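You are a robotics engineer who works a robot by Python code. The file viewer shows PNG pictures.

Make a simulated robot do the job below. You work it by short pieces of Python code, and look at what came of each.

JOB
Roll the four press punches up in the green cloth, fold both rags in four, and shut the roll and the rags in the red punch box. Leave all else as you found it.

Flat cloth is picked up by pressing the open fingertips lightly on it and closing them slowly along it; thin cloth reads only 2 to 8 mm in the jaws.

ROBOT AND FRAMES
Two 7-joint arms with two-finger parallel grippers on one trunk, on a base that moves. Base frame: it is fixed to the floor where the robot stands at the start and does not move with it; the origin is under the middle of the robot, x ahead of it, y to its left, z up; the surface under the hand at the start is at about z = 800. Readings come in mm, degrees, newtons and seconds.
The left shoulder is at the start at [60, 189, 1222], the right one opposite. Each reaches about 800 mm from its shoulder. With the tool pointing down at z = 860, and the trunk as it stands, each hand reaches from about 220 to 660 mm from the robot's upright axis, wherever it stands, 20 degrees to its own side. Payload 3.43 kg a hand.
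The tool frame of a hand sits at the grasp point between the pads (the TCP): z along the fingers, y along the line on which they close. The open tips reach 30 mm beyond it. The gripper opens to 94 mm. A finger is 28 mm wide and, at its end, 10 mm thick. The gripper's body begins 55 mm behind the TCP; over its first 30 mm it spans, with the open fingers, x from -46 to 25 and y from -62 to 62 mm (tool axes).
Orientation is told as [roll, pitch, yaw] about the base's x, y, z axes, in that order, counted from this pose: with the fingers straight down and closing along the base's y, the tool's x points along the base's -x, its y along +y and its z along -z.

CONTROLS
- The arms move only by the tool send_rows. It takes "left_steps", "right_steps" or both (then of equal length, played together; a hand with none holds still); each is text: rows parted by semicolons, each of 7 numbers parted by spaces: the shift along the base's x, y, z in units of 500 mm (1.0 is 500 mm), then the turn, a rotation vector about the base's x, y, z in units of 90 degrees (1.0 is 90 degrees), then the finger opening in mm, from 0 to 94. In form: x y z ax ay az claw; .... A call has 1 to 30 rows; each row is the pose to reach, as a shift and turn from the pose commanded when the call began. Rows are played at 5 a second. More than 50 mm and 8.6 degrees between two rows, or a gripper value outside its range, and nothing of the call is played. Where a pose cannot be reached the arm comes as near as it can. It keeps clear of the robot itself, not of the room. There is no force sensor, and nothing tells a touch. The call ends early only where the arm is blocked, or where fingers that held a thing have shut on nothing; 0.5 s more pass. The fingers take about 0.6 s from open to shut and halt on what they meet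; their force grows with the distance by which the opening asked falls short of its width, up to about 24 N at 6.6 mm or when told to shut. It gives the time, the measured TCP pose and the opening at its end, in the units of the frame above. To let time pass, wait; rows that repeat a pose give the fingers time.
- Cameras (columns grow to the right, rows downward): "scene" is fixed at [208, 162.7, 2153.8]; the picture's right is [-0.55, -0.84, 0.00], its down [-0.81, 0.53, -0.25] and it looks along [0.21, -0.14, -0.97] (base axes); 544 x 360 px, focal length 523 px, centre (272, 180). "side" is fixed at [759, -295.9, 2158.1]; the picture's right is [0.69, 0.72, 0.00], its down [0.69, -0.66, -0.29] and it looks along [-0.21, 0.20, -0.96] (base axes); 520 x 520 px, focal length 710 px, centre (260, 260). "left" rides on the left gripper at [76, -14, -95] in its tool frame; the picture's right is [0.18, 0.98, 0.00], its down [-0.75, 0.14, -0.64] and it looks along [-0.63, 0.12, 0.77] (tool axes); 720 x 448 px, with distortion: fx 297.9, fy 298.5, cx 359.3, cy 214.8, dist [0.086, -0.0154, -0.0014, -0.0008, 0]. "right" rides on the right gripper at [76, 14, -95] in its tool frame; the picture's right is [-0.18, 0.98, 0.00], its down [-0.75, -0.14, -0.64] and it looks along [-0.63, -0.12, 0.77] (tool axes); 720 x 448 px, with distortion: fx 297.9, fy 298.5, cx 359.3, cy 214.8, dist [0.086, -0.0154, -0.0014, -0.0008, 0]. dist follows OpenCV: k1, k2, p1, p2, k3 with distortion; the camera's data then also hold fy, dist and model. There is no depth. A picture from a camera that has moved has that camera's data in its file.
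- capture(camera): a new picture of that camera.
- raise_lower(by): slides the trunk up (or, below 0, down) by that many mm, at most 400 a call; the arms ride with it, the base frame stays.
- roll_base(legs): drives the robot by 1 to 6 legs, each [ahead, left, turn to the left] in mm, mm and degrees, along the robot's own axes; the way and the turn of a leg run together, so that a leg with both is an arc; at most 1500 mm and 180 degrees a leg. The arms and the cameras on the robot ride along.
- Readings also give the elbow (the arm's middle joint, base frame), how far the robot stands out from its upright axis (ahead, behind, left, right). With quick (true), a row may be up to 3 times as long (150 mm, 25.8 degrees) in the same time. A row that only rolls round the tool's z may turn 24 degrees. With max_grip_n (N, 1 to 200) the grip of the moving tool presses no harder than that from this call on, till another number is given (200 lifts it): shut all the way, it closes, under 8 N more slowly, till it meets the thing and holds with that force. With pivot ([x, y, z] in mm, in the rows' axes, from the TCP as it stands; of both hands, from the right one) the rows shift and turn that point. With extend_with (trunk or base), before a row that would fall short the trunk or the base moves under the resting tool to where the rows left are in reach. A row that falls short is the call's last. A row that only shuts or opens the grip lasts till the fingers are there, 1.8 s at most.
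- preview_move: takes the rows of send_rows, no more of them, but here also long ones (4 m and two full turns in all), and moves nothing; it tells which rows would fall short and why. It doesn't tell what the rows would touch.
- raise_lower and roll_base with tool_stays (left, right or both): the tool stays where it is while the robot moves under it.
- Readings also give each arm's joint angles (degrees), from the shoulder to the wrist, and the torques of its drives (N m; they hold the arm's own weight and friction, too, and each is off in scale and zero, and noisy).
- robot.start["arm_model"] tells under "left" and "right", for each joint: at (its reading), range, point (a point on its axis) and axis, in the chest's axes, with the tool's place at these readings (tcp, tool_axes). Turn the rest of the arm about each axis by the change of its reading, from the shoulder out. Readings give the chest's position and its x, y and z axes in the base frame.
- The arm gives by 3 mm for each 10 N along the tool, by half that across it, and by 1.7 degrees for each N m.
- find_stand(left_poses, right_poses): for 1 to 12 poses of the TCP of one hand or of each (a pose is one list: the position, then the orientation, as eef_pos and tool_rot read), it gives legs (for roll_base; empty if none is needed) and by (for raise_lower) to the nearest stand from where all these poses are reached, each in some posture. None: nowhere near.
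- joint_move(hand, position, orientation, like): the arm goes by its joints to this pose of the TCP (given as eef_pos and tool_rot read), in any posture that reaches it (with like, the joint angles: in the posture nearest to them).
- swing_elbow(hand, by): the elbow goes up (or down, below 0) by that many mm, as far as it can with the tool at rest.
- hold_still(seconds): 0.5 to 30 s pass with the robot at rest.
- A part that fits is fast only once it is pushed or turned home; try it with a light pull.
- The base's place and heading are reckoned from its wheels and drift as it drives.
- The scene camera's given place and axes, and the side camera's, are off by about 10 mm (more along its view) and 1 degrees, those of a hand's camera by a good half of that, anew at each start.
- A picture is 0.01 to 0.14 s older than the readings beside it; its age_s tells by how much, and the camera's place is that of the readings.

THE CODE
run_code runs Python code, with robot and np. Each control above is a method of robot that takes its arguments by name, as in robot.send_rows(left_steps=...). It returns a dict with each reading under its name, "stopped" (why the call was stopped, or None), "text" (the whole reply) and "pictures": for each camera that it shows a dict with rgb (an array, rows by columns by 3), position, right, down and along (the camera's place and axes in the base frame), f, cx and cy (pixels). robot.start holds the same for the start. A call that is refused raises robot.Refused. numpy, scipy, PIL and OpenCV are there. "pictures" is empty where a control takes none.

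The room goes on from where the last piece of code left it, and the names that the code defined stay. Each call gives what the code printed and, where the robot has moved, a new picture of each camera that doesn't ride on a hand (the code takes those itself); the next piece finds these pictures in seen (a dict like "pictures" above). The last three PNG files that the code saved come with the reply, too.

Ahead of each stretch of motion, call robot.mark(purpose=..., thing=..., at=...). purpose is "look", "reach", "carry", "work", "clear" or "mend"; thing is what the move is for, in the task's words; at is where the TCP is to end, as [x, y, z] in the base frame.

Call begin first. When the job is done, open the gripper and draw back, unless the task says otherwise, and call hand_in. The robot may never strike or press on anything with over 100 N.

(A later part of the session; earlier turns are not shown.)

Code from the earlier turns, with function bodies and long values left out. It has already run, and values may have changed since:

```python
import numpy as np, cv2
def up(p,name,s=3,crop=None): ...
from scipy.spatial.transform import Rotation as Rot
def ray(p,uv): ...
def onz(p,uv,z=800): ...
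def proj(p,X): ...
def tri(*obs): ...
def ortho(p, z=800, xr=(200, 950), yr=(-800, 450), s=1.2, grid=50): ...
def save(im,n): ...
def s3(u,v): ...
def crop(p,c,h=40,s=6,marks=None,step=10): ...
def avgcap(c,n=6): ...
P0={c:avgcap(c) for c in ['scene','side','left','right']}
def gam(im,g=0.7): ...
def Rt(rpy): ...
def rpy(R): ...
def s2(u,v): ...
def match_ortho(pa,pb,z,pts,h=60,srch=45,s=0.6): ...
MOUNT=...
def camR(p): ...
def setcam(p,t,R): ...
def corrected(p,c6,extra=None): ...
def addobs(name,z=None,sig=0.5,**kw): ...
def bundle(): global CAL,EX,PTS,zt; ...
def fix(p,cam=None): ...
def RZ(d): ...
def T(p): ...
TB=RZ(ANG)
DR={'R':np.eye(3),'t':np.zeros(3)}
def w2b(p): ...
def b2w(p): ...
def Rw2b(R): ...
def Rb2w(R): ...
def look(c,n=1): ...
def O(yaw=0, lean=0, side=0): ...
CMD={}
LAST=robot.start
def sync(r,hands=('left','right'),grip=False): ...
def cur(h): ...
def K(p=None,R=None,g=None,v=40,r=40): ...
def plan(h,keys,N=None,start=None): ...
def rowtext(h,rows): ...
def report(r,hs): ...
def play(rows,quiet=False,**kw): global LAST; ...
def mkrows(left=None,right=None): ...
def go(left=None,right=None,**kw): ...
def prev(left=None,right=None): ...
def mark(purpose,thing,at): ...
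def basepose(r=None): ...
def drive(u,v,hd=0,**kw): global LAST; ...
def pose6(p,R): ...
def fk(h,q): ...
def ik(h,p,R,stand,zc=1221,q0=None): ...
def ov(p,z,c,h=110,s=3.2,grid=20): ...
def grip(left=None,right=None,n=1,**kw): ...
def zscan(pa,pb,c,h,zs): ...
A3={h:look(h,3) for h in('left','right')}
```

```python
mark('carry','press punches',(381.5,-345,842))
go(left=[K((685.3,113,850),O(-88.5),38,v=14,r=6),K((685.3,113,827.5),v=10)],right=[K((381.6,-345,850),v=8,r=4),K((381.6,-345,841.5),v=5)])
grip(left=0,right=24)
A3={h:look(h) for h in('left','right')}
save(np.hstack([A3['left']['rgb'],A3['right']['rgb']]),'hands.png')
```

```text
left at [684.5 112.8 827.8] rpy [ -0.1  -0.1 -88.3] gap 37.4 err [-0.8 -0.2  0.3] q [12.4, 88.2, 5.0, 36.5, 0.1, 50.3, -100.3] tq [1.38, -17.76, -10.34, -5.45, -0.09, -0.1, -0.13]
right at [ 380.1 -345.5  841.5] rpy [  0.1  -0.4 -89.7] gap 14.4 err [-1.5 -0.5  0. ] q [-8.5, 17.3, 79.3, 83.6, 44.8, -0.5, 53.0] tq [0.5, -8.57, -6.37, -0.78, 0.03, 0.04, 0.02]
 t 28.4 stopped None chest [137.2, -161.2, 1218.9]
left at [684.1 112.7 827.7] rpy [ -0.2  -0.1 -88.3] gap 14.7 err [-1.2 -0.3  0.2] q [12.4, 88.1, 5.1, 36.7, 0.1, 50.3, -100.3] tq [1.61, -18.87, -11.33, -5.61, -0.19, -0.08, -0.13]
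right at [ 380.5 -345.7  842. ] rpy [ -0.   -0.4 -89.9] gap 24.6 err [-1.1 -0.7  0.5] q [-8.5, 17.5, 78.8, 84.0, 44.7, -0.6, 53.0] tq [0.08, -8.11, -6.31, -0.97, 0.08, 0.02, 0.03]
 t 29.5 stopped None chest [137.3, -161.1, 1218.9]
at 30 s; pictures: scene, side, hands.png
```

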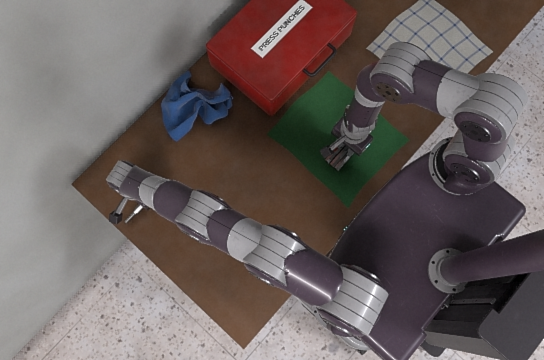

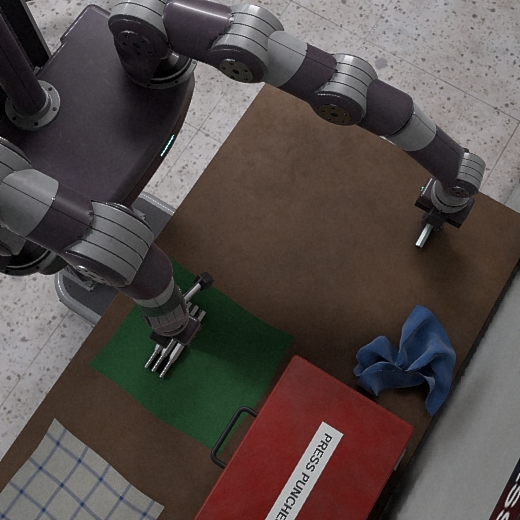

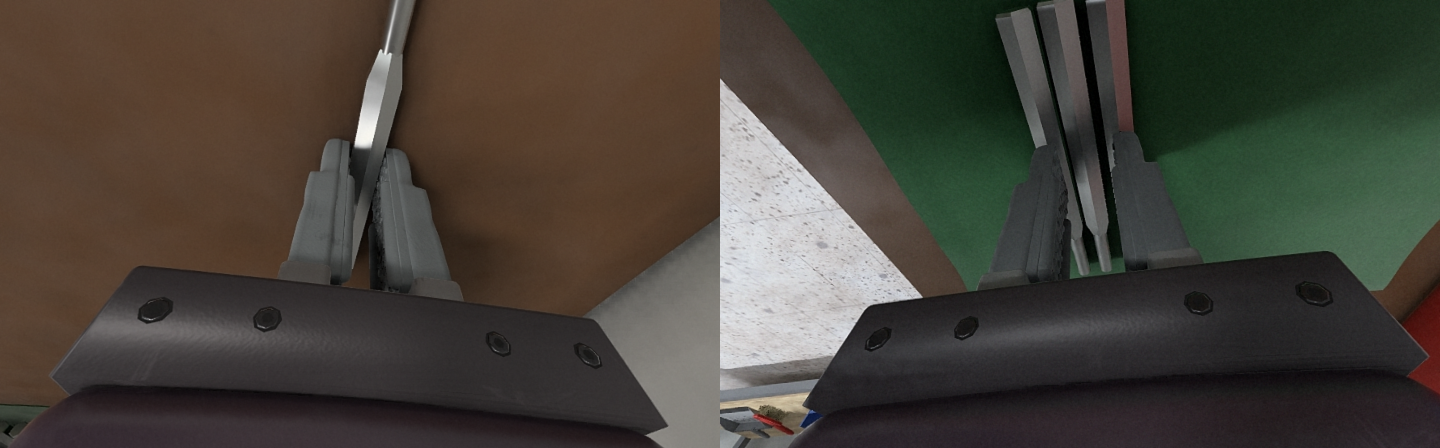

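```python
L=[K((680,110,890),None,0,v=30,r=40),K((370,-362,905),O(-90),v=45,r=30),K((370,-362,868),v=22)]
R_=[K((381,-346,900),None,24,v=40,r=30),K((390,-480,925),O(-20),40),K((390,-560,925),O(90),40)]
prev(L,R_)
mark('carry','press punches',(370,-362,868))
go(L,R_)
A3={h:look(h,3) for h in('left','right')}
save(np.hstack([A3['left']['rgb'],A3['right']['rgb']]),'hands.png')
save(np.hstack([ov(A3['left'],810,(380,-356)),ov(A3['right'],805,(380,-400))]),'o1.png')
```

```text
26 rows: every row is in reach
left at [ 368.4 -362.3  868.6] rpy [ -0.1  -0.1 -90.2] gap 14.4 err [-1.6 -0.3  0.6] q [-58.2, 53.3, 26.4, 78.6, 0.3, 21.5, -31.7] tq [1.7, -15.91, -9.49, -3.21, -0.16, -0.05, -0.07]
right at [ 388.2 -560.5  925.7] rpy [ 0.2 -0.4 89.7] gap 39.7 err [-1.8 -0.5  0.7] q [36.5, 17.8, 55.3, 94.3, 0.6, 12.9, -127.4] tq [0.24, -8.99, -7.52, -2.27, 0.1, 0.02, -0.05]
 t 35.8 stopped None chest [137.1, -164.2, 1223.6]
at 36 s; pictures: scene, side, hands.png, o1.png
```

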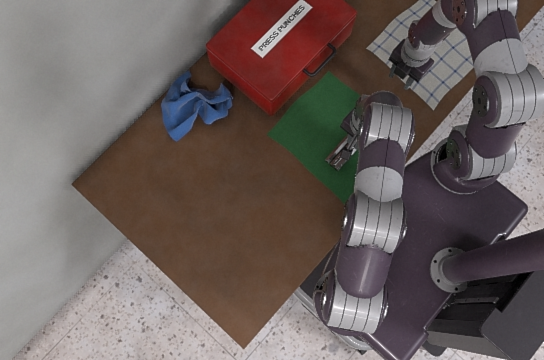

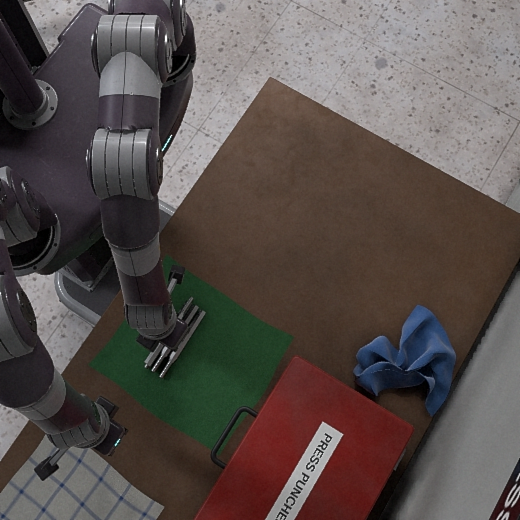

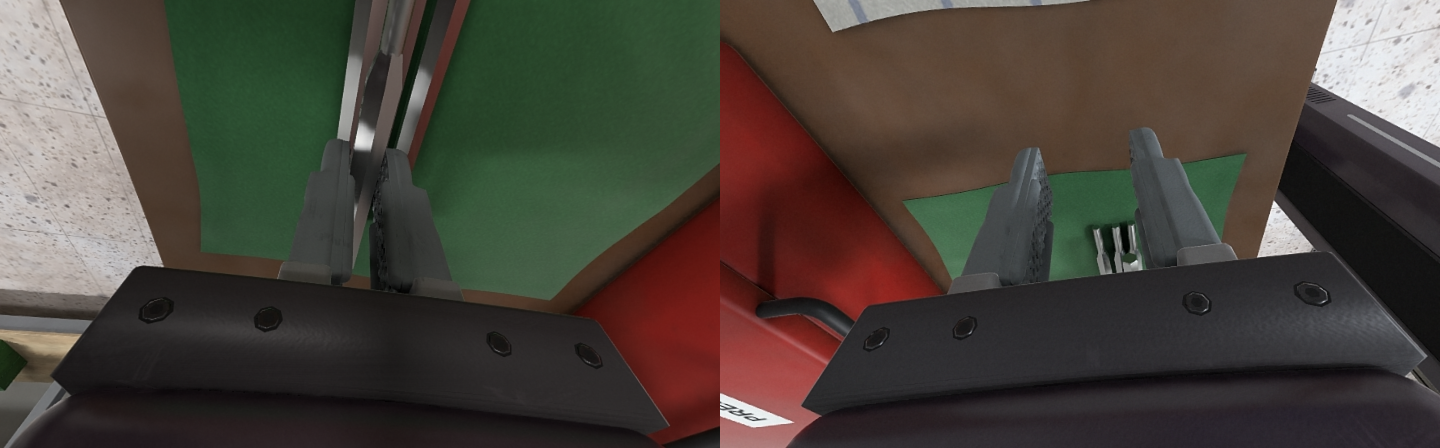

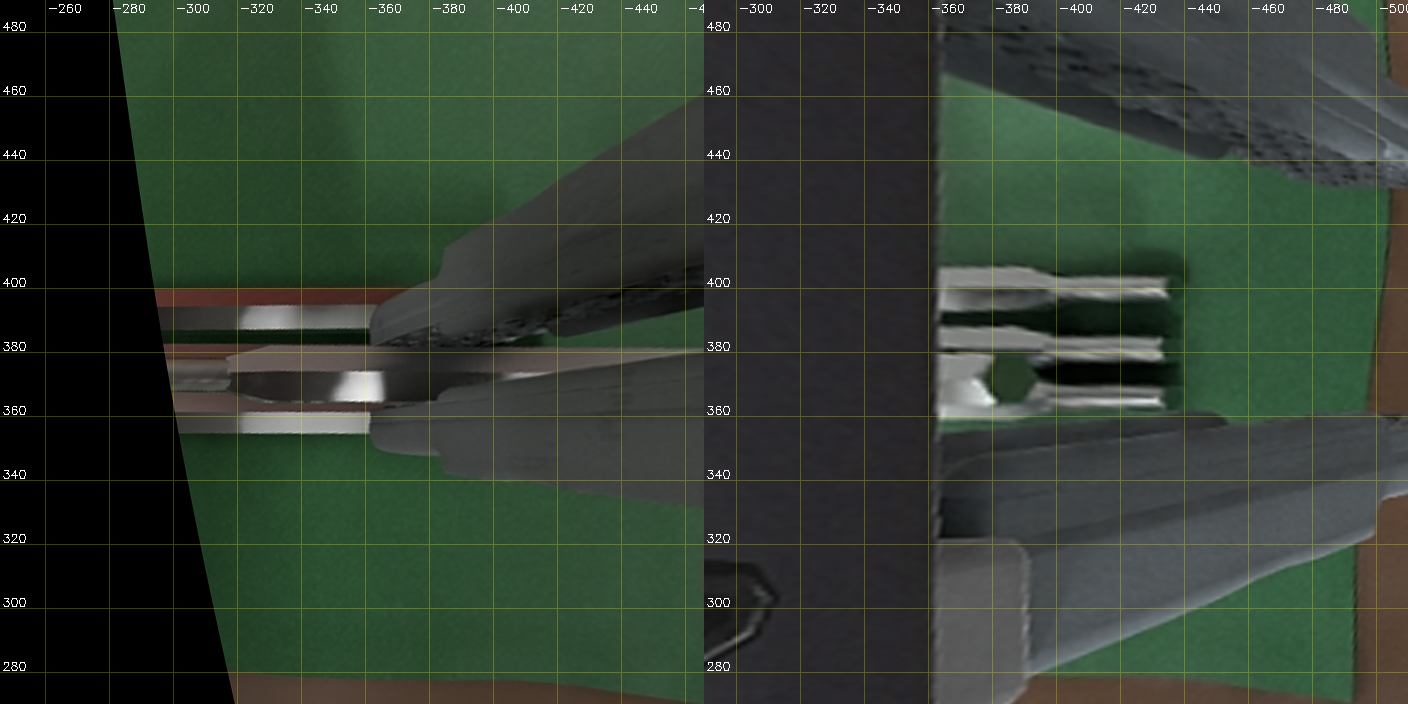

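```python
mark('carry','press punches',(370,-362,843))
go(left=[K((370,-362,852),v=12,r=4),K((370,-362,843),v=5)])
grip(left=26)
mark('clear','press punches',(360,-300,920))
go(left=[K((370,-362,885),None,30,v=30,r=25),K((370,-280,920),None,34)])
A3={h:look(h,2) for h in('left','right')}
save(np.hstack([A3['left']['rgb'],A3['right']['rgb']]),'hands.png')
save(np.hstack([ov(A3['left'],810,(380,-356)),ov(A3['right'],805,(380,-400))]),'o1.png')
# body width from the hand picture
p=corrected(setcam(P0['right'],*MOUNT['right']),CAL['right'])
for uv in[s2(168,811),s2(1420,712),s2(300,612),s2(1228,505)]:
    o,d=ray(p,uv);print(o+d*(24.5-o[0])/d[0])
for stand,zc in[((-60,-356),1221),((-60,-356),1160)]:
    for h,p,R in[('left',(215,-256,835),O(-90)),('left',(275,-256,830),O(-90)),('left',(345,-256,850),O(-90,-35)),('left',(500,-256,830),O(-90)),('left',(200,-256,835),O(-90,35))]: print(zc,p,*ik(h,p,R,stand,zc))
```

```text
left at [ 368.9 -361.9  844.1] rpy [ -0.1  -0.1 -90.2] gap 14.4 err [-1.1  0.1  1.1] q [-58.2, 57.4, 26.6, 75.7, 0.3, 20.2, -31.8] tq [1.78, -15.54, -8.95, -3.46, -0.04, 0.0, -0.1]
 t 37.0 stopped None chest [137.2, -164.2, 1223.6]
left at [ 369.  -362.   844.2] rpy [ -0.1  -0.  -90.2] gap 25.6 err [-1.  -0.   1.2] q [-58.1, 57.5, 26.5, 75.6, 0.3, 20.4, -31.9] tq [1.74, -15.02, -8.27, -3.26, -0.08, -0.08, -0.12]
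 t 37.6 stopped None chest [137.1, -164.2, 1223.7]
left at [ 368.6 -280.4  921.3] rpy [ -0.1  -0.3 -90.2] gap 33.6 err [-1.4 -0.4  1.3] q [-51.2, 35.4, 32.9, 97.1, 1.3, 14.4, -39.7] tq [1.22, -12.27, -8.47, -3.47, -0.07, 0.08, -0.08]
 t 39.0 stopped None chest [136.8, -163.6, 1223.7]
[ 24.5 -46.6 -74.1]
[ 24.5  47.2 -74.1]
[ 24.5 -46.3 -55.5]
[ 24.5  47.1 -55.8]
1221 (215, -256, 835) 0.0 [-22.  41.  47. 105.  -0. -14. -68.]
1221 (275, -256, 830) 0.0 [-18.  39.  53.  89.  -9.  -0. -64.]
1221 (345, -256, 850) 15.4 [-11.  82. -12.  88.   8.  52. -85.]
1221 (500, -256, 830) 0.0 [-10.  78.   9.  55.   0.  38. -80.]
1221 (200, -256, 835) 0.0 [-47.  26.  90.  88.  31. -54. -69.]
1160 (215, -256, 835) 0.0 [-22.  27.  47. 114.  -1.  -7. -67.]
1160 (275, -256, 830) 0.0 [-18.  34.  39. 106.   4.   1. -77.]
1160 (345, -256, 850) 20.6 [-11.  72. -12.  97.   8.  52. -85.]
1160 (500, -256, 830) 0.0 [-10.  56.  48.  26.   0.  51. -80.]
1160 (200, -256, 835) 0.0 [-46.  16.  80. 108.  31. -54. -69.]
at 39 s; pictures: scene, side, hands.png, o1.png
```

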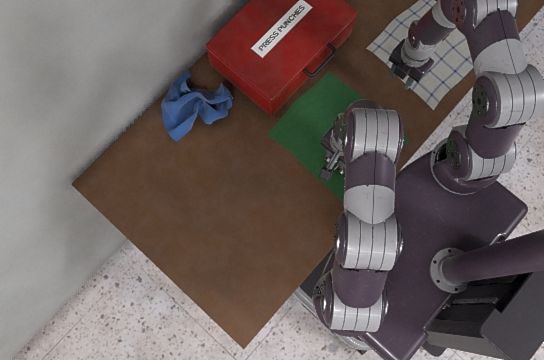

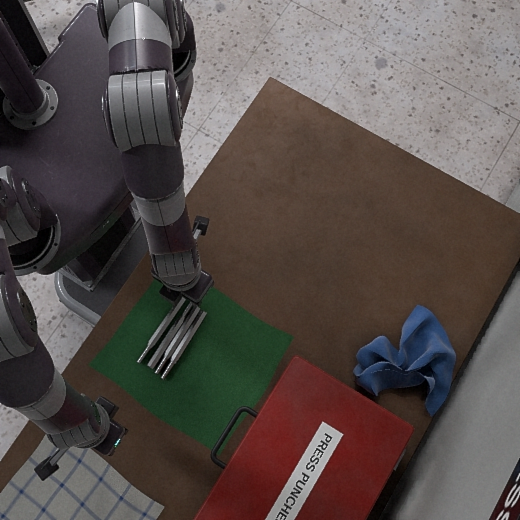

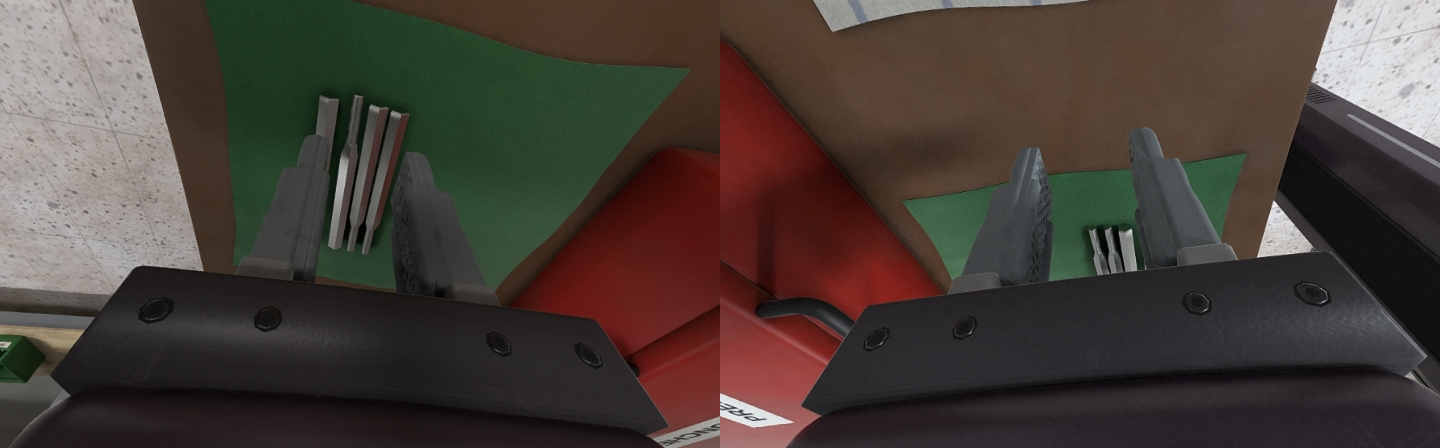

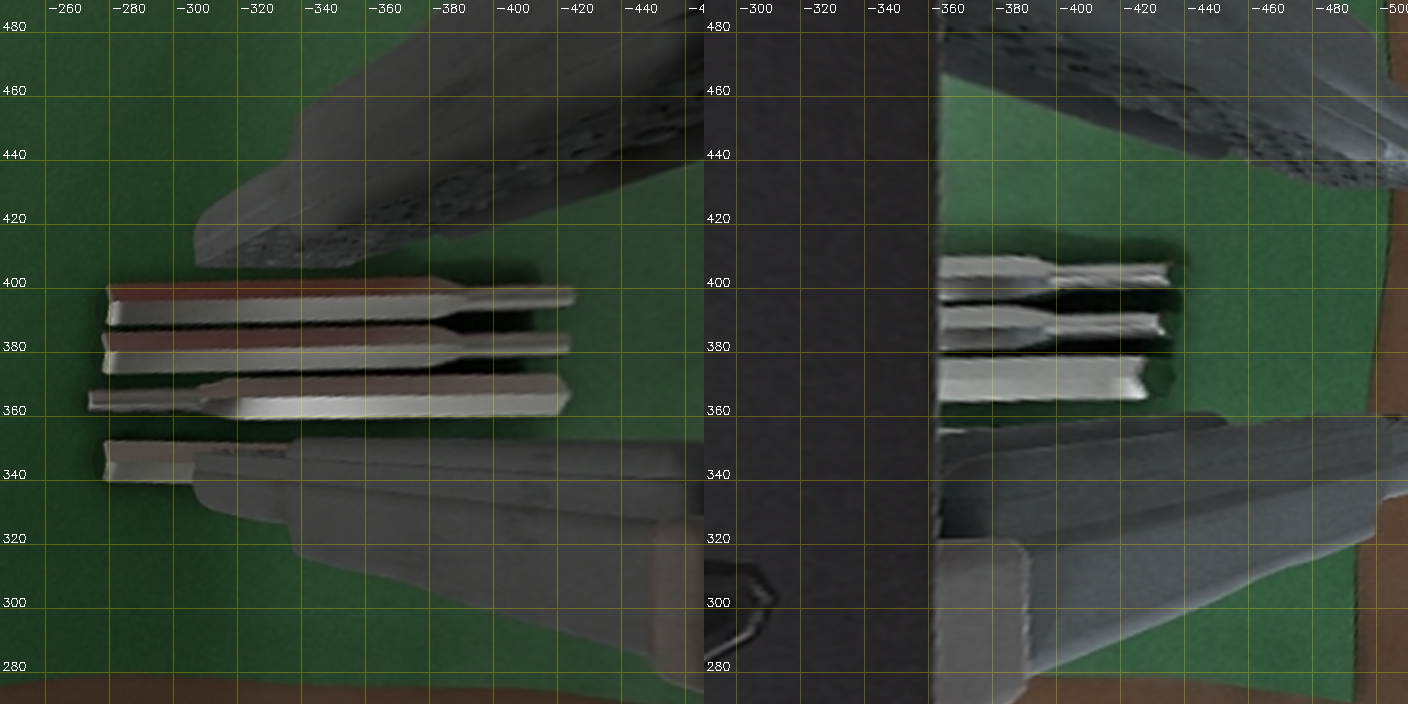

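```python
mark('reach','green cloth',(288,-256,880))
r=drive(-45,-356,0,tool_stays='both')
L=[K((290,-256,900),O(-90),32,r=20),K((290,-256,872),v=20)];R_=[K((290,-456,900),O(90),32,r=20),K((290,-456,872),v=20)]
prev(L,R_)
go(L,R_)
A3={h:look(h,3) for h in('left','right')}
save(np.hstack([A3['left']['rgb'],A3['right']['rgb']]),'hands.png')
save(np.hstack([ov(A3['left'],801,(320,-290)),ov(A3['right'],799,(320,-420))]),'o1.png')
```

```text
base (array([ -55.8, -358.9]), np.float64(-0.15000000000000036)) None
left at [ 364.7 -284.1  921. ] rpy [ -0.2   0.  -90. ] gap 33.6 err [0. 0. 0.] q [-17.6, 36.7, 33.4, 91.8, 0.2, 18.1, -72.4] tq [1.35, -13.48, -8.45, -2.98, -0.07, -0.14, 0.02]
right at [ 384.2 -565.   925.3] rpy [ 0.2 -0.4 90.2] gap 39.7 err [0. 0. 0.] q [2.6, 30.5, 44.6, 83.0, 1.0, 22.0, -93.9] tq [0.4, -12.19, -8.25, -2.55, 0.07, -0.09, -0.05]
 t 44.0 stopped None chest [47.8, -363.7, 1225.2]
6 rows: every row is in reach
left at [ 289.8 -256.8  872. ] rpy [ -0.2  -0.1 -90. ] gap 33.6 err [-0.2 -0.8  0. ] q [-16.9, 34.6, 46.2, 97.8, 5.3, 1.5, -78.2] tq [1.52, -11.42, -7.35, -1.8, -0.02, 0.02, -0.18]
right at [ 290.1 -456.3  871.7] rpy [ 0.  -0.2 90.2] gap 32.6 err [ 0.1 -0.3 -0.3] q [-18.0, 29.6, 54.8, 91.0, 1.7, 4.5, -74.0] tq [0.35, -10.04, -6.69, -1.54, 0.07, 0.03, -0.03]
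 t 46.2 stopped None chest [46.7, -363.4, 1225.3]
at 46 s; pictures: scene, side, hands.png, o1.png
```

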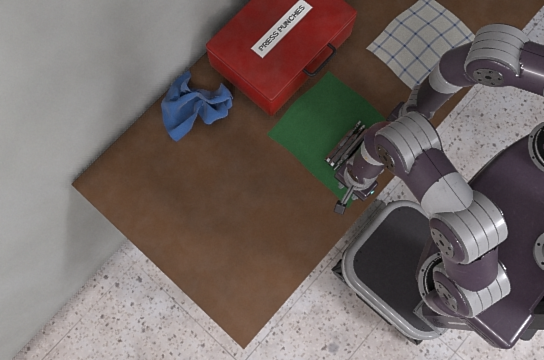

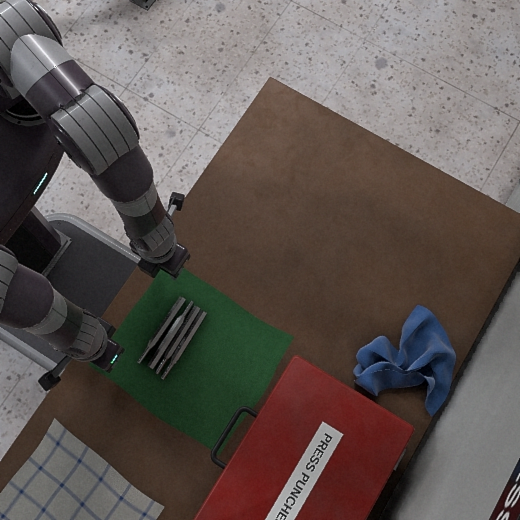

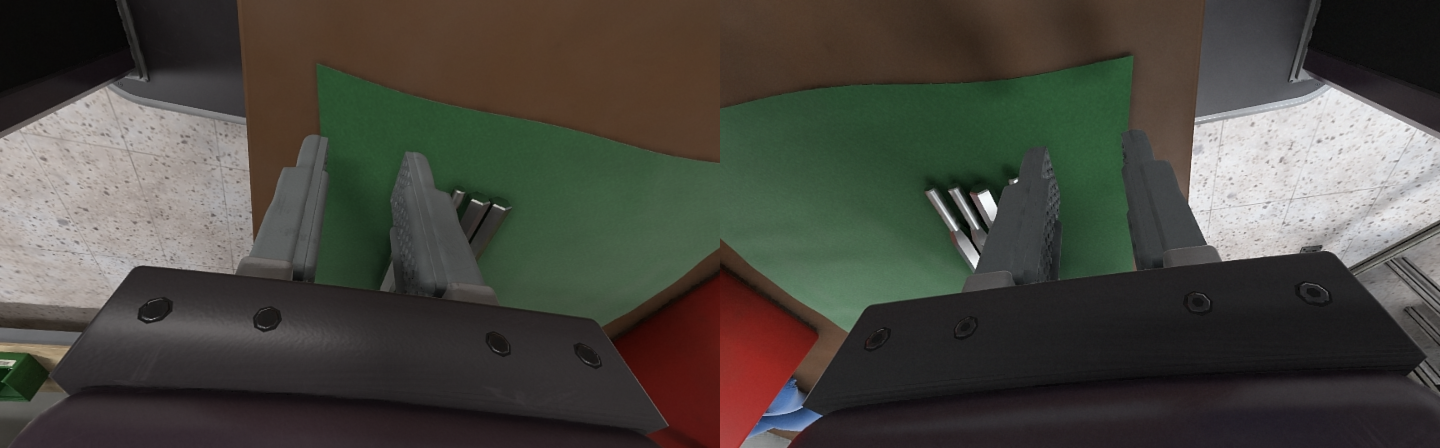

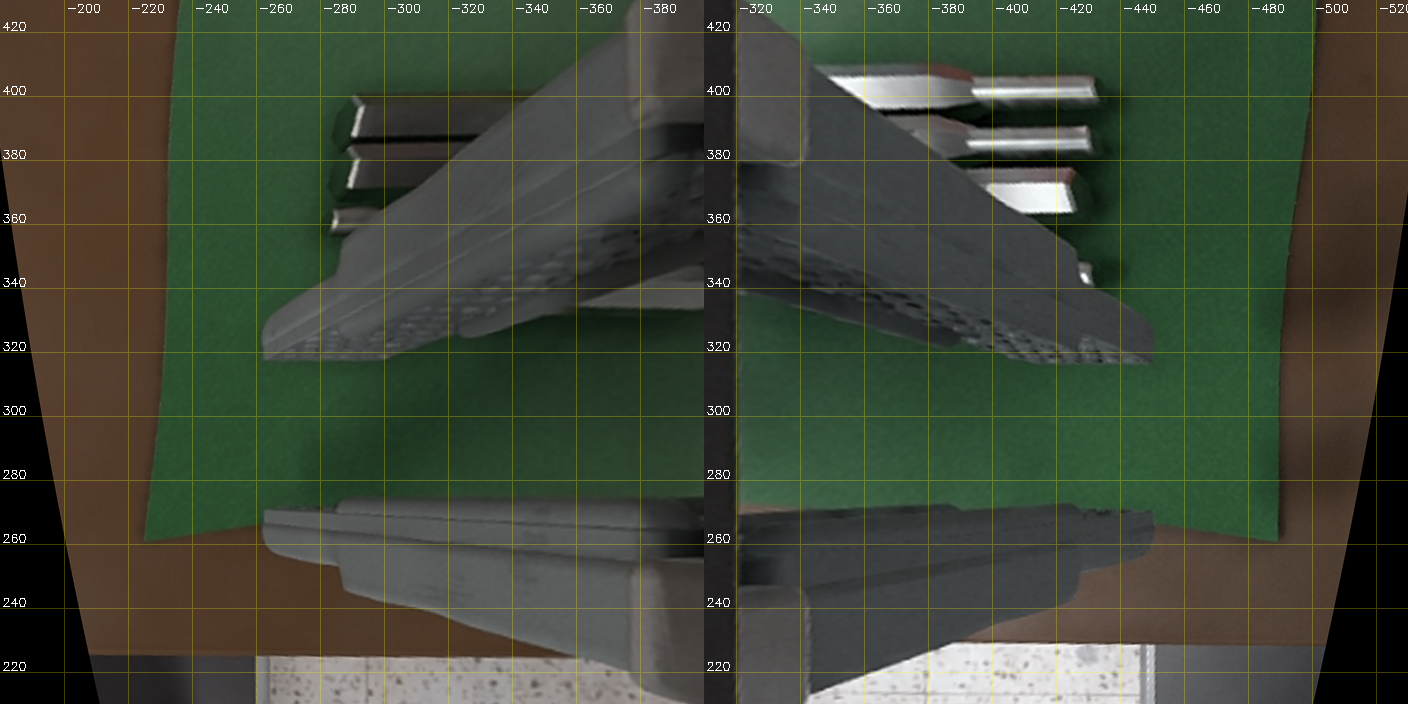

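```python
HO={'left':np.array([-1.5,2.5,-2.7]),'right':np.array([1.4,-2.5,-5.0])}
DR['t']=DR['t']+TB@np.array([-8,-4.5,0])
def cur(h): return b2w(CMD[h][0])-HO[h],Rb2w(CMD[h][1]),CMD[h][2]
def meas(h,r=None): return b2w((r or LAST)[h+'_eef_pos'])-HO[h]
def look(c,n=1):
    p=avgcap(c,n) if n>1 else dict(robot.capture(camera=c)['pictures'][c]);p['cam']=c;q=fix(p)
    q=setcam(q,b2w(q['position'])-HO[c],Rb2w(camR(q))) if c in('left','right') else T(q)
    q['raw']=p;return q
def rowtext(h,rows):
    p0,Rc,_=CMD[h];out=[]
    for p,R,g in rows:
        d=(w2b(p+HO[h])-p0)/500;a=Rot.from_matrix(Rw2b(R)@Rc.T).as_rotvec(degrees=True)/90
        out.append(' '.join('%.5f'%x for x in [*d,*a])+' %.1f'%np.clip(g,0,94))
    return '; '.join(out)
def report(r,hs):
    for h in hs:
        p=meas(h,r);print(h,'at',p,'rpy',rpy(Rb2w(Rt(r[h+'_tool_rot']))),'gap',r[h+'_finger_gap'],'err',p-cur(h)[0],'q',np.round(r[h+'_joint angles']).astype(int).tolist(),'tq',r[h+'_joint torques'][1:4])
    print(' t',r['t'],'stopped',r['stopped'],'chest',r['chest position'])
def play(rows,quiet=False,**kw):
    global LAST
    N=len(next(iter(rows.values())));nch=int(np.ceil(N/30));sz=int(np.ceil(N/nch))
    for i in range(0,N,sz):
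        r=robot.send_rows(**{h+'_steps':rowtext(h,rows[h][i:i+sz]) for h in rows},**kw);LAST=r
        for h in rows:
            p,R,g=rows[h][i:i+sz][-1];CMD[h]=[w2b(p+HO[h]),Rw2b(R),g]
        if r['stopped']:
            report(r,rows);print(r['text']);sync(r,list(rows));raise RuntimeError('stopped')
    if not quiet: report(r,rows)
    return r
def hands(n=1,name='hands.png'):
    global H
    H={h:look(h,n) for h in('left','right')};save(np.hstack([gam(H['left']['rgb'],.85),gam(H['right']['rgb'],.85)]),name)
mark('reach','green cloth',(297,-254,830))
go(left=[K((297,-254,845),None,30,v=15,r=5),K((297,-254,830.5),v=7)],right=[K((295.5,-452,845),None,30,v=15,r=5),K((295.5,-452,830.5),v=7)])
hands()
```

```text
left at [ 296.6 -254.7  832.7] rpy [ -0.1  -0.1 -89.9] gap 29.4 err [-0.4 -0.7  2.2] q [-17, 38, 56, 86, 8, 1, -80] tq [-9.41, -4.96, -1.2]
right at [ 295.6 -452.3  832.3] rpy [ 0.1 -0.1 90.1] gap 29.4 err [ 0.1 -0.3  1.8] q [-18, 34, 64, 78, 1, 4, -74] tq [-9.49, -5.74, -1.43]
 t 48.6 stopped None chest [46.2, -363.8, 1225.3]
at 49 s; pictures: scene, side, hands.png
```

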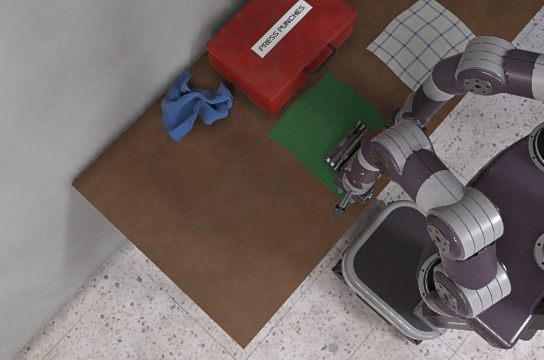

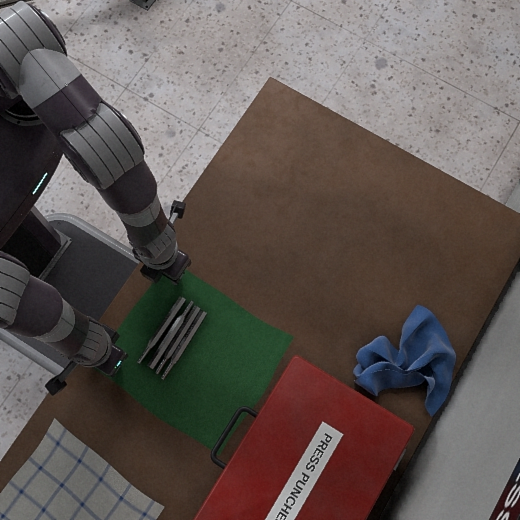

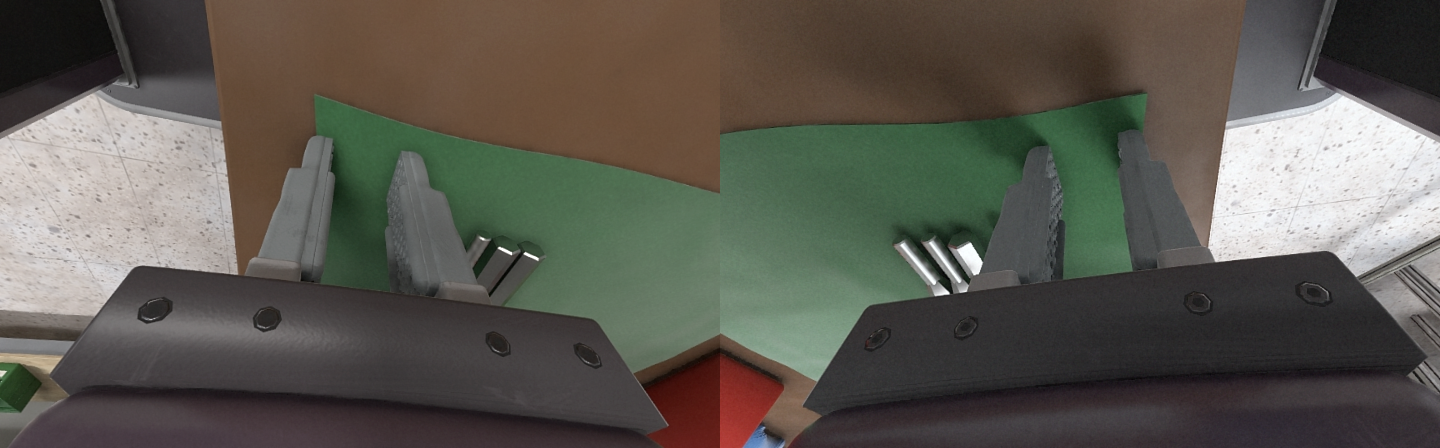

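```python
def pinch(shifts,step=5,**kw):
    rows={}
    g0=max(cur(h)[2] for h in shifts);n=int(np.ceil(g0/step))
    for h,s in shifts.items():
        p,R,g=cur(h);rows[h]=[(p+np.array(s,float)*min(1,(i+1.5)/n),R,g*(1-(i+1)/n)) for i in range(n)]
        rows[h].append(rows[h][-1])
    return play(rows,**kw)
mark('work','green cloth',(308,-254,831))
pinch({'left':(12,0,0),'right':(12,0,0)})
hands()
```

```text
left at [ 308.2 -254.9  832.5] rpy [ -0.2  -0.1 -90. ] gap 2.2 err [-0.8 -0.9  2. ] q [-16, 41, 51, 86, 6, 2, -79] tq [-11.07, -6.91, -2.1]
right at [ 307.  -452.5  832.2] rpy [ 0.1  0.1 90.2] gap 2.9 err [-0.5 -0.5  1.7] q [-17, 36, 62, 76, 0, 6, -73] tq [-9.97, -5.96, -1.79]
 t 50.0 stopped None chest [45.9, -363.6, 1225.0]
at 50 s; pictures: scene, side, hands.png
```

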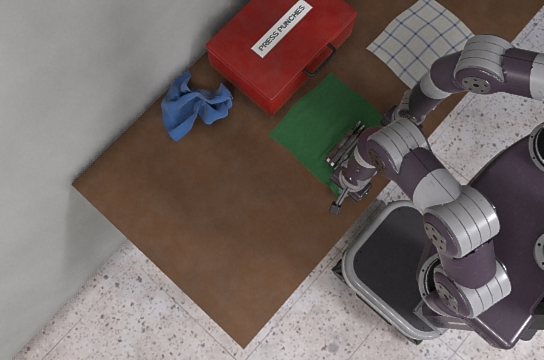

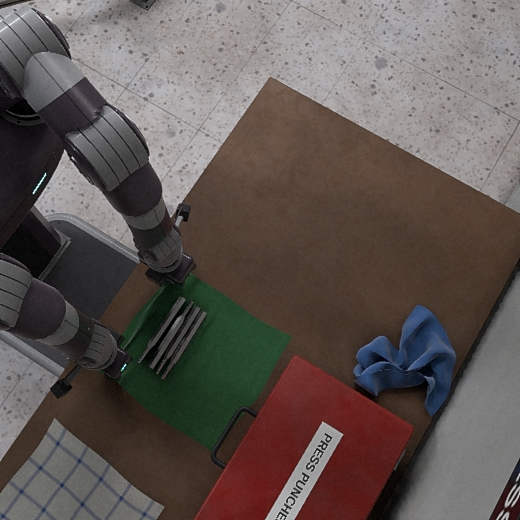

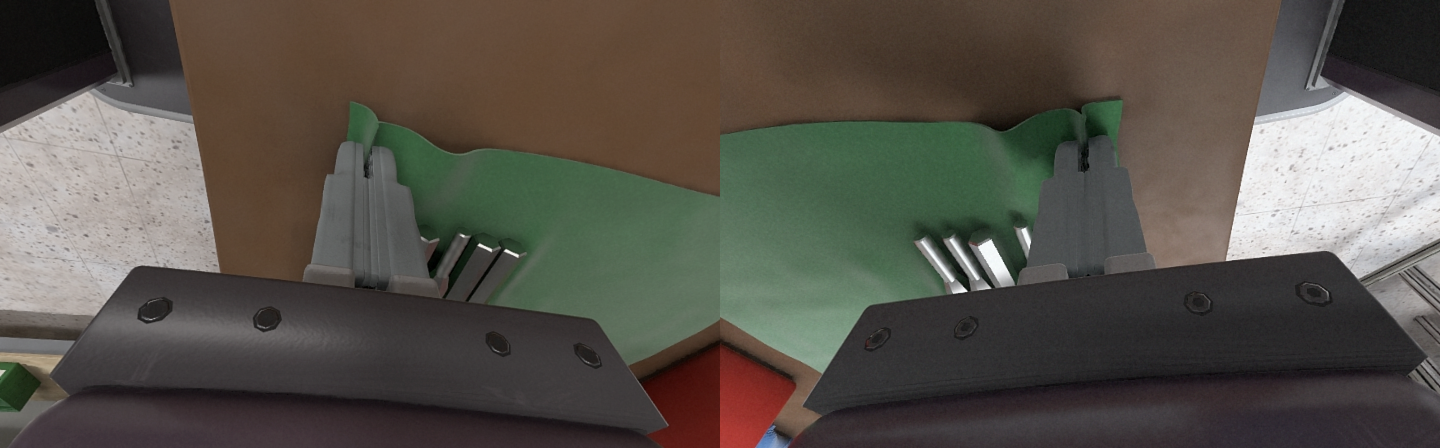

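```python
def both(keys,vl=None,vr=None,yl=-90,yr=90):
    # keys: (u,z,lean,grip,speed,radius)
    vl=cur('left')[0][1] if vl is None else vl;vr=cur('right')[0][1] if vr is None else vr
    return ([K((u,vl,z),O(yl,l),g,v,r) for u,z,l,g,v,r in keys],[K((u,vr,z),O(yr,l),g,v,r) for u,z,l,g,v,r in keys])
mark('work','green cloth',(257,-254,842))
go(*both([(306,839,0,0,10,6),(257,841,0,0,12,0)]))
hands()
S={c:look(c,2) for c in('scene','side')}
save(np.hstack([ov(S['side'],805,(400,-356),190,2,20),ov(S['scene'],805,(400,-356),190,2,20)]),'o1.png')
```

```text
left at [ 256.8 -255.3  840.7] rpy [ -0.1  -0.2 -90. ] gap 2.2 err [-0.2 -1.3 -0.3] q [-20, 33, 59, 93, -2, -6, -68] tq [-10.02, -5.72, -0.46]
right at [ 257.3 -453.1  841.4] rpy [ 0.1  0.  90.2] gap 2.2 err [ 0.3 -1.1  0.4] q [-20, 26, 72, 82, 0, 0, -70] tq [-8.41, -5.68, -0.38]
 t 51.8 stopped None chest [47.2, -363.3, 1225.6]
at 52 s; pictures: scene, side, hands.png, o1.png
```

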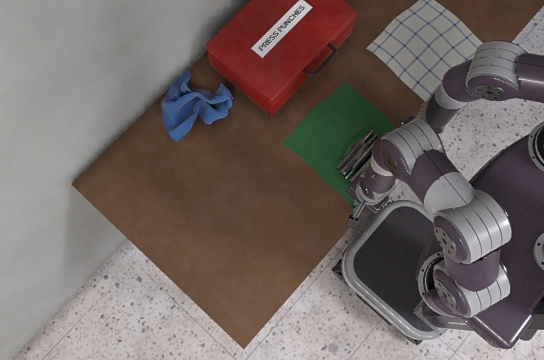

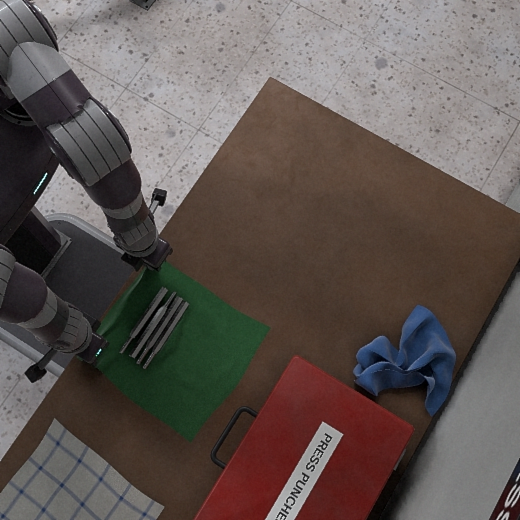

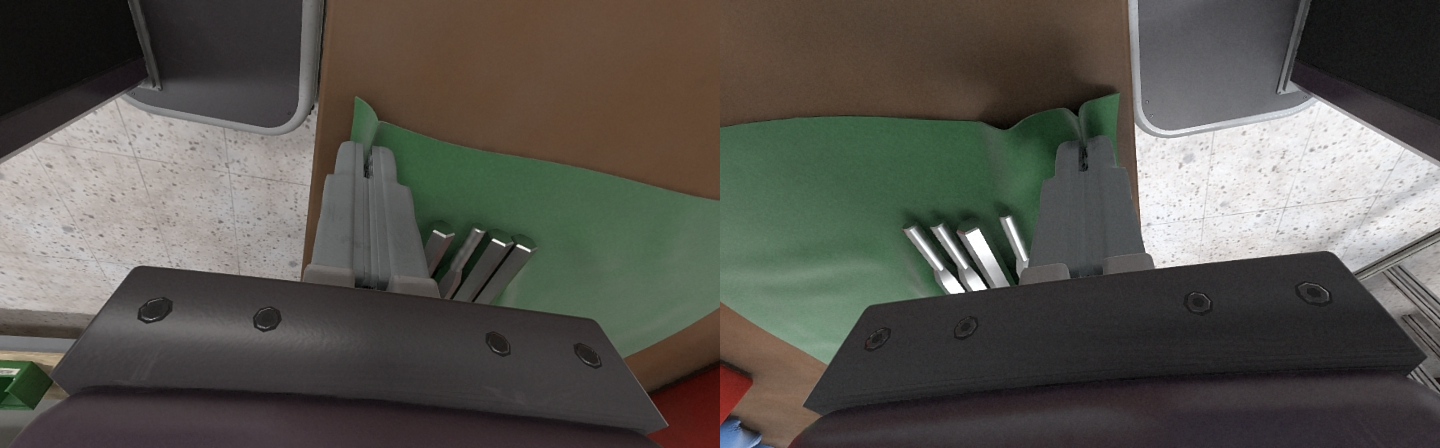

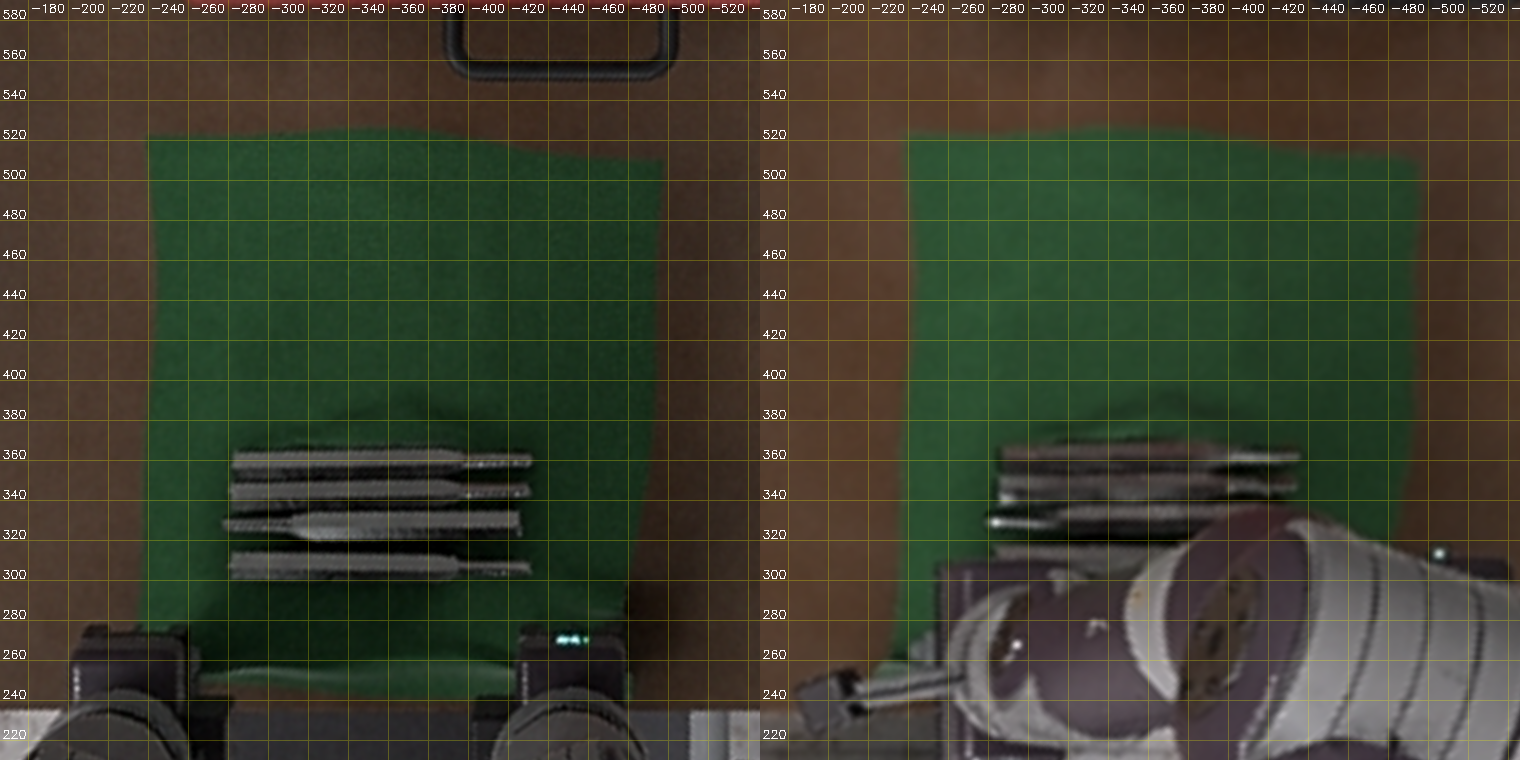

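```python
def tcp(tip,R): return np.array(tip,float)-30*R[:,2]
def tips(keys,vl,vr,yl=-90,yr=90):
    return ([K(tcp((u,vl,z),O(yl,l)),O(yl,l),g,v,r) for u,z,l,g,v,r in keys],[K(tcp((u,vr,z),O(yr,l)),O(yr,l),g,v,r) for u,z,l,g,v,r in keys])
L,R_=tips([(266,836,-2,0,16,15),(287,852,-8,0,16,15),(314,855,-15,0,16,15),(340,841,-22,0,14,15),(356,823,-27,0,10,0)],-254,-452)
prev(L,R_)
mark('work','green cloth',L[-1]['p'])
go(L,R_)
hands()
def fixed(c,h=190,s=2,z=805,n=2,name='o1.png'):
    global S
    S={k:look(k,n) for k in('scene','side')}
    save(gam(np.hstack([ov(S['side'],z,c,h,s,20),ov(S['scene'],z,c,h,s,20)]),.75),name)
fixed((400,-356))
```

```text
12 rows: left hand would fall short: row 6, 7, 8, 9, 10, 11, 12 (row 6: joint 5 at its end (1 is at the shoulder); short by 16.0 mm and 4.0 degrees; another posture of the arm reaches the last pose; with extend_with the robot looks for a place from which the rows are in reach)
left at [ 302.8 -254.5  881.7] rpy [-10.6  -0.6 -89.7] gap 2.2 err [-66.8  -0.5  32. ] q [-15, 30, 58, 79, 8, 23, -83] tq [-11.9, -7.7, -2.07]
right at [ 318.4 -452.3  882.6] rpy [14.1  0.1 90.2] gap 2.2 err [-51.2  -0.3  32.9] q [-14, 36, 53, 74, 6, 31, -82] tq [-11.44, -7.5, -2.19]
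 t 56.7 stopped None chest [47.3, -363.2, 1228.6]
at 57 s; pictures: scene, side, hands.png, o1.png
```

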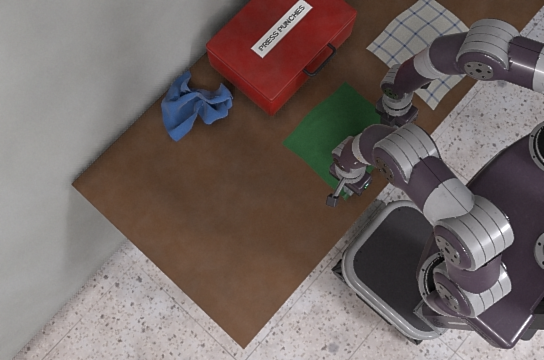

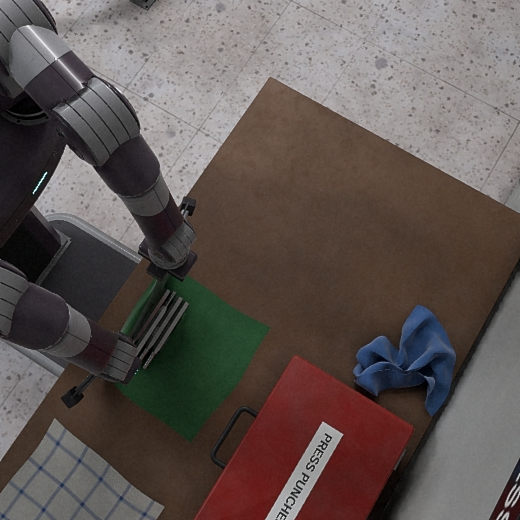

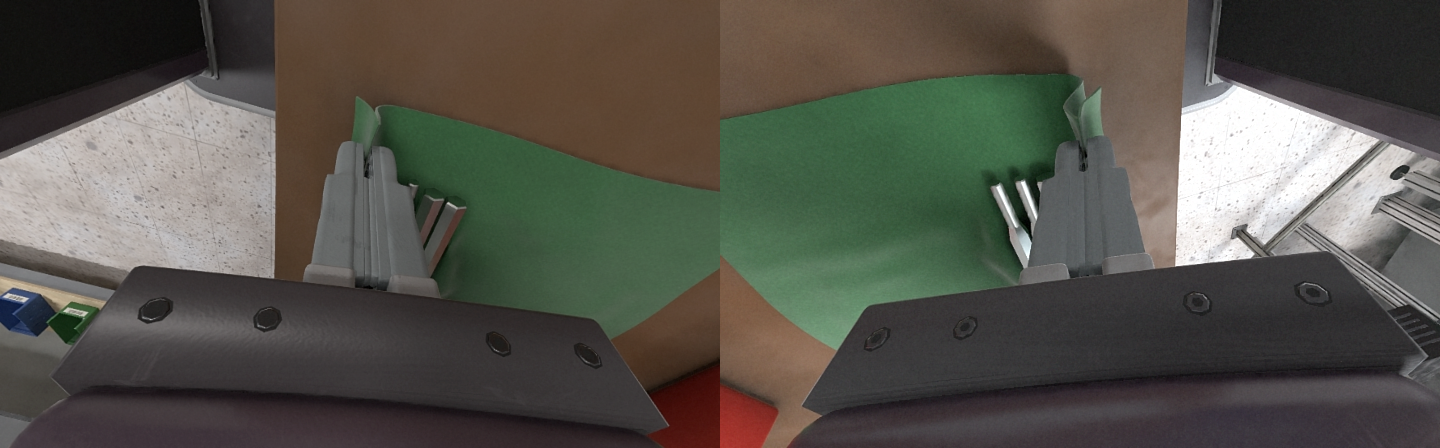

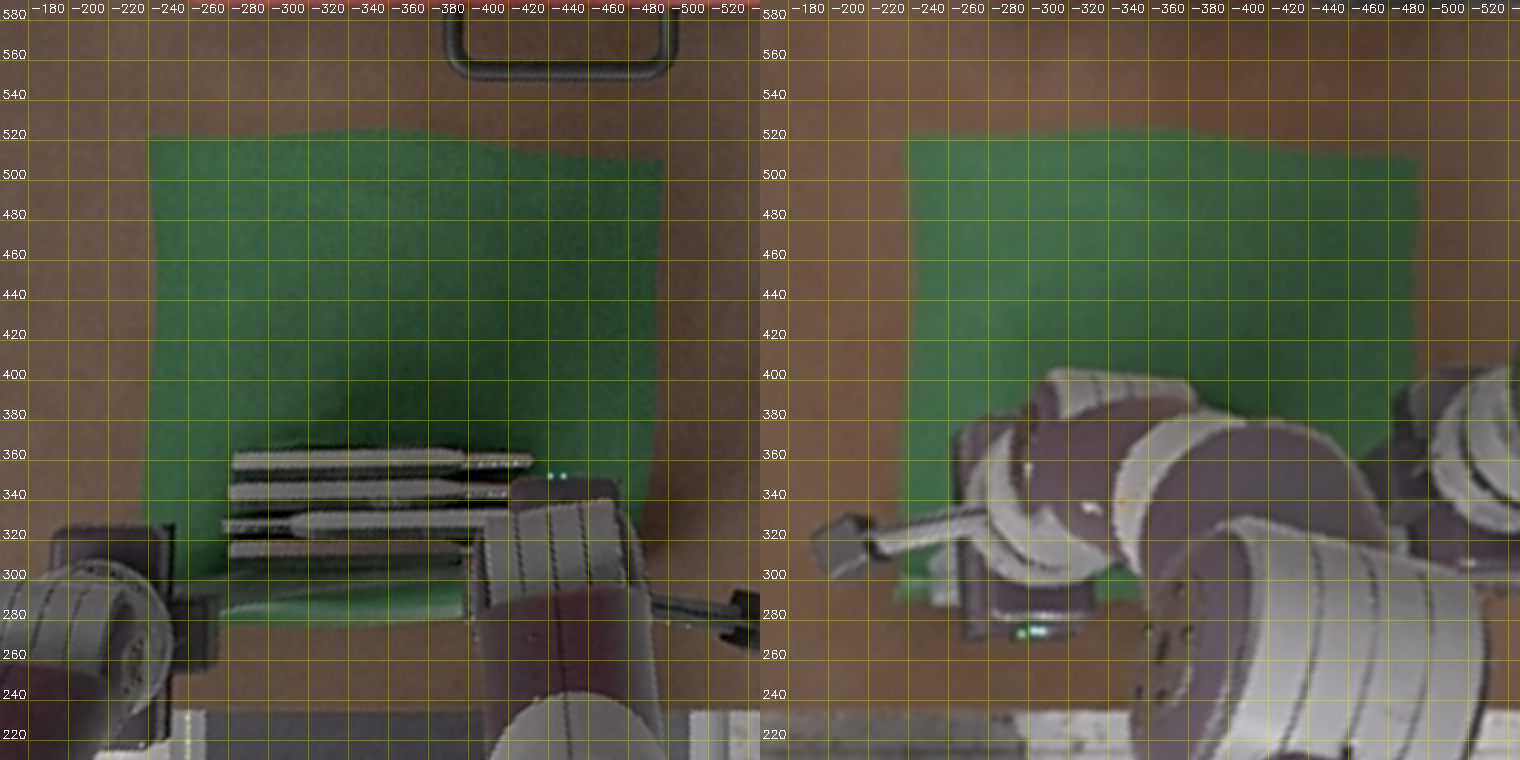

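```python
print(LAST['text']);print([k for k in LAST])
sync(LAST)
L,R_=tips([(316,853,-16,0,14,15),(340,841,-22,0,14,15),(356,823,-27,0,10,0)],-254,-452)
r=prev(L,R_);print({k:v for k,v in r.items() if k!='pictures'})
r=robot.preview_move(left_steps='0 0 0 0 0 0 0');print(r)
```

```text
t: 56.7
left_eef_pos: [352.2, -174.8, 879.0]
left_tool_rot: [-10.6, -0.6, -74.6]
left_finger_gap: 2.2
left_joint angles: [-14.6, 29.7, 58.4, 79.2, 8.3, 22.9, -83.0]
left_joint torques: [1.39, -11.9, -7.7, -2.07, -0.05, 0.21, -0.19]
left_elbow: [293.1, -163.9, 1338.1]
left hand out of reach, approached as far as the arm can: row 6 (row 6: joint 5 at its end (1 is at the shoulder); short by 16.0 mm and 4.0 degrees)
right_eef_pos: [423.1, -365.7, 877.6]
right_tool_rot: [14.1, 0.1, 105.3]
right_finger_gap: 2.2
right_joint angles: [-14.4, 35.9, 52.9, 74.5, 6.3, 30.6, -81.8]
right_joint torques: [0.53, -11.44, -7.5, -2.19, -0.02, 0.36, 0.0]
right_elbow: [372.0, -407.0, 1327.0]
left joints allow a turn about the tool's z of: [260.0, -80.0]
right joints allow a turn about the tool's z of: [250.0, -90.0]
trunk travel left (down, up): [-798.0, 192.0]
robot x, y, heading: [42.1, -364.8, 15.0]
stands out: [460.0, 260.0, 270.0, 270.0]
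chest position: [47.3, -363.2, 1228.6]
chest axes: [[0.9661, 0.2581, -0.0018], [-0.2581, 0.9661, 0.0], [0.0018, 0.0005, 1.0]]
['stopped', 'text', 't', 'left_eef_pos', 'left_tool_rot', 'left_finger_gap', 'left_joint angles', 'left_joint torques', 'left_elbow', 'left hand out of reach, approached as far as the arm can', 'right_eef_pos', 'right_tool_rot', 'right_finger_gap', 'right_joint angles', 'right_joint torques', 'right_elbow', "left joints allow a turn about the tool's z of", "right joints allow a turn about the tool's z of", 'trunk travel left (down, up)', 'robot x, y, heading', 'stands out', 'chest position', 'chest axes', 'pictures']
8 rows: every row is in reach
{'stopped': None, 'text': 'every row is in reach', 'every row is in reach': ''}
{'stopped': None, 'text': 'every row is in reach', 'every row is in reach': '', 'pictures': {}}
at 57 s; pictures: scene, side
```

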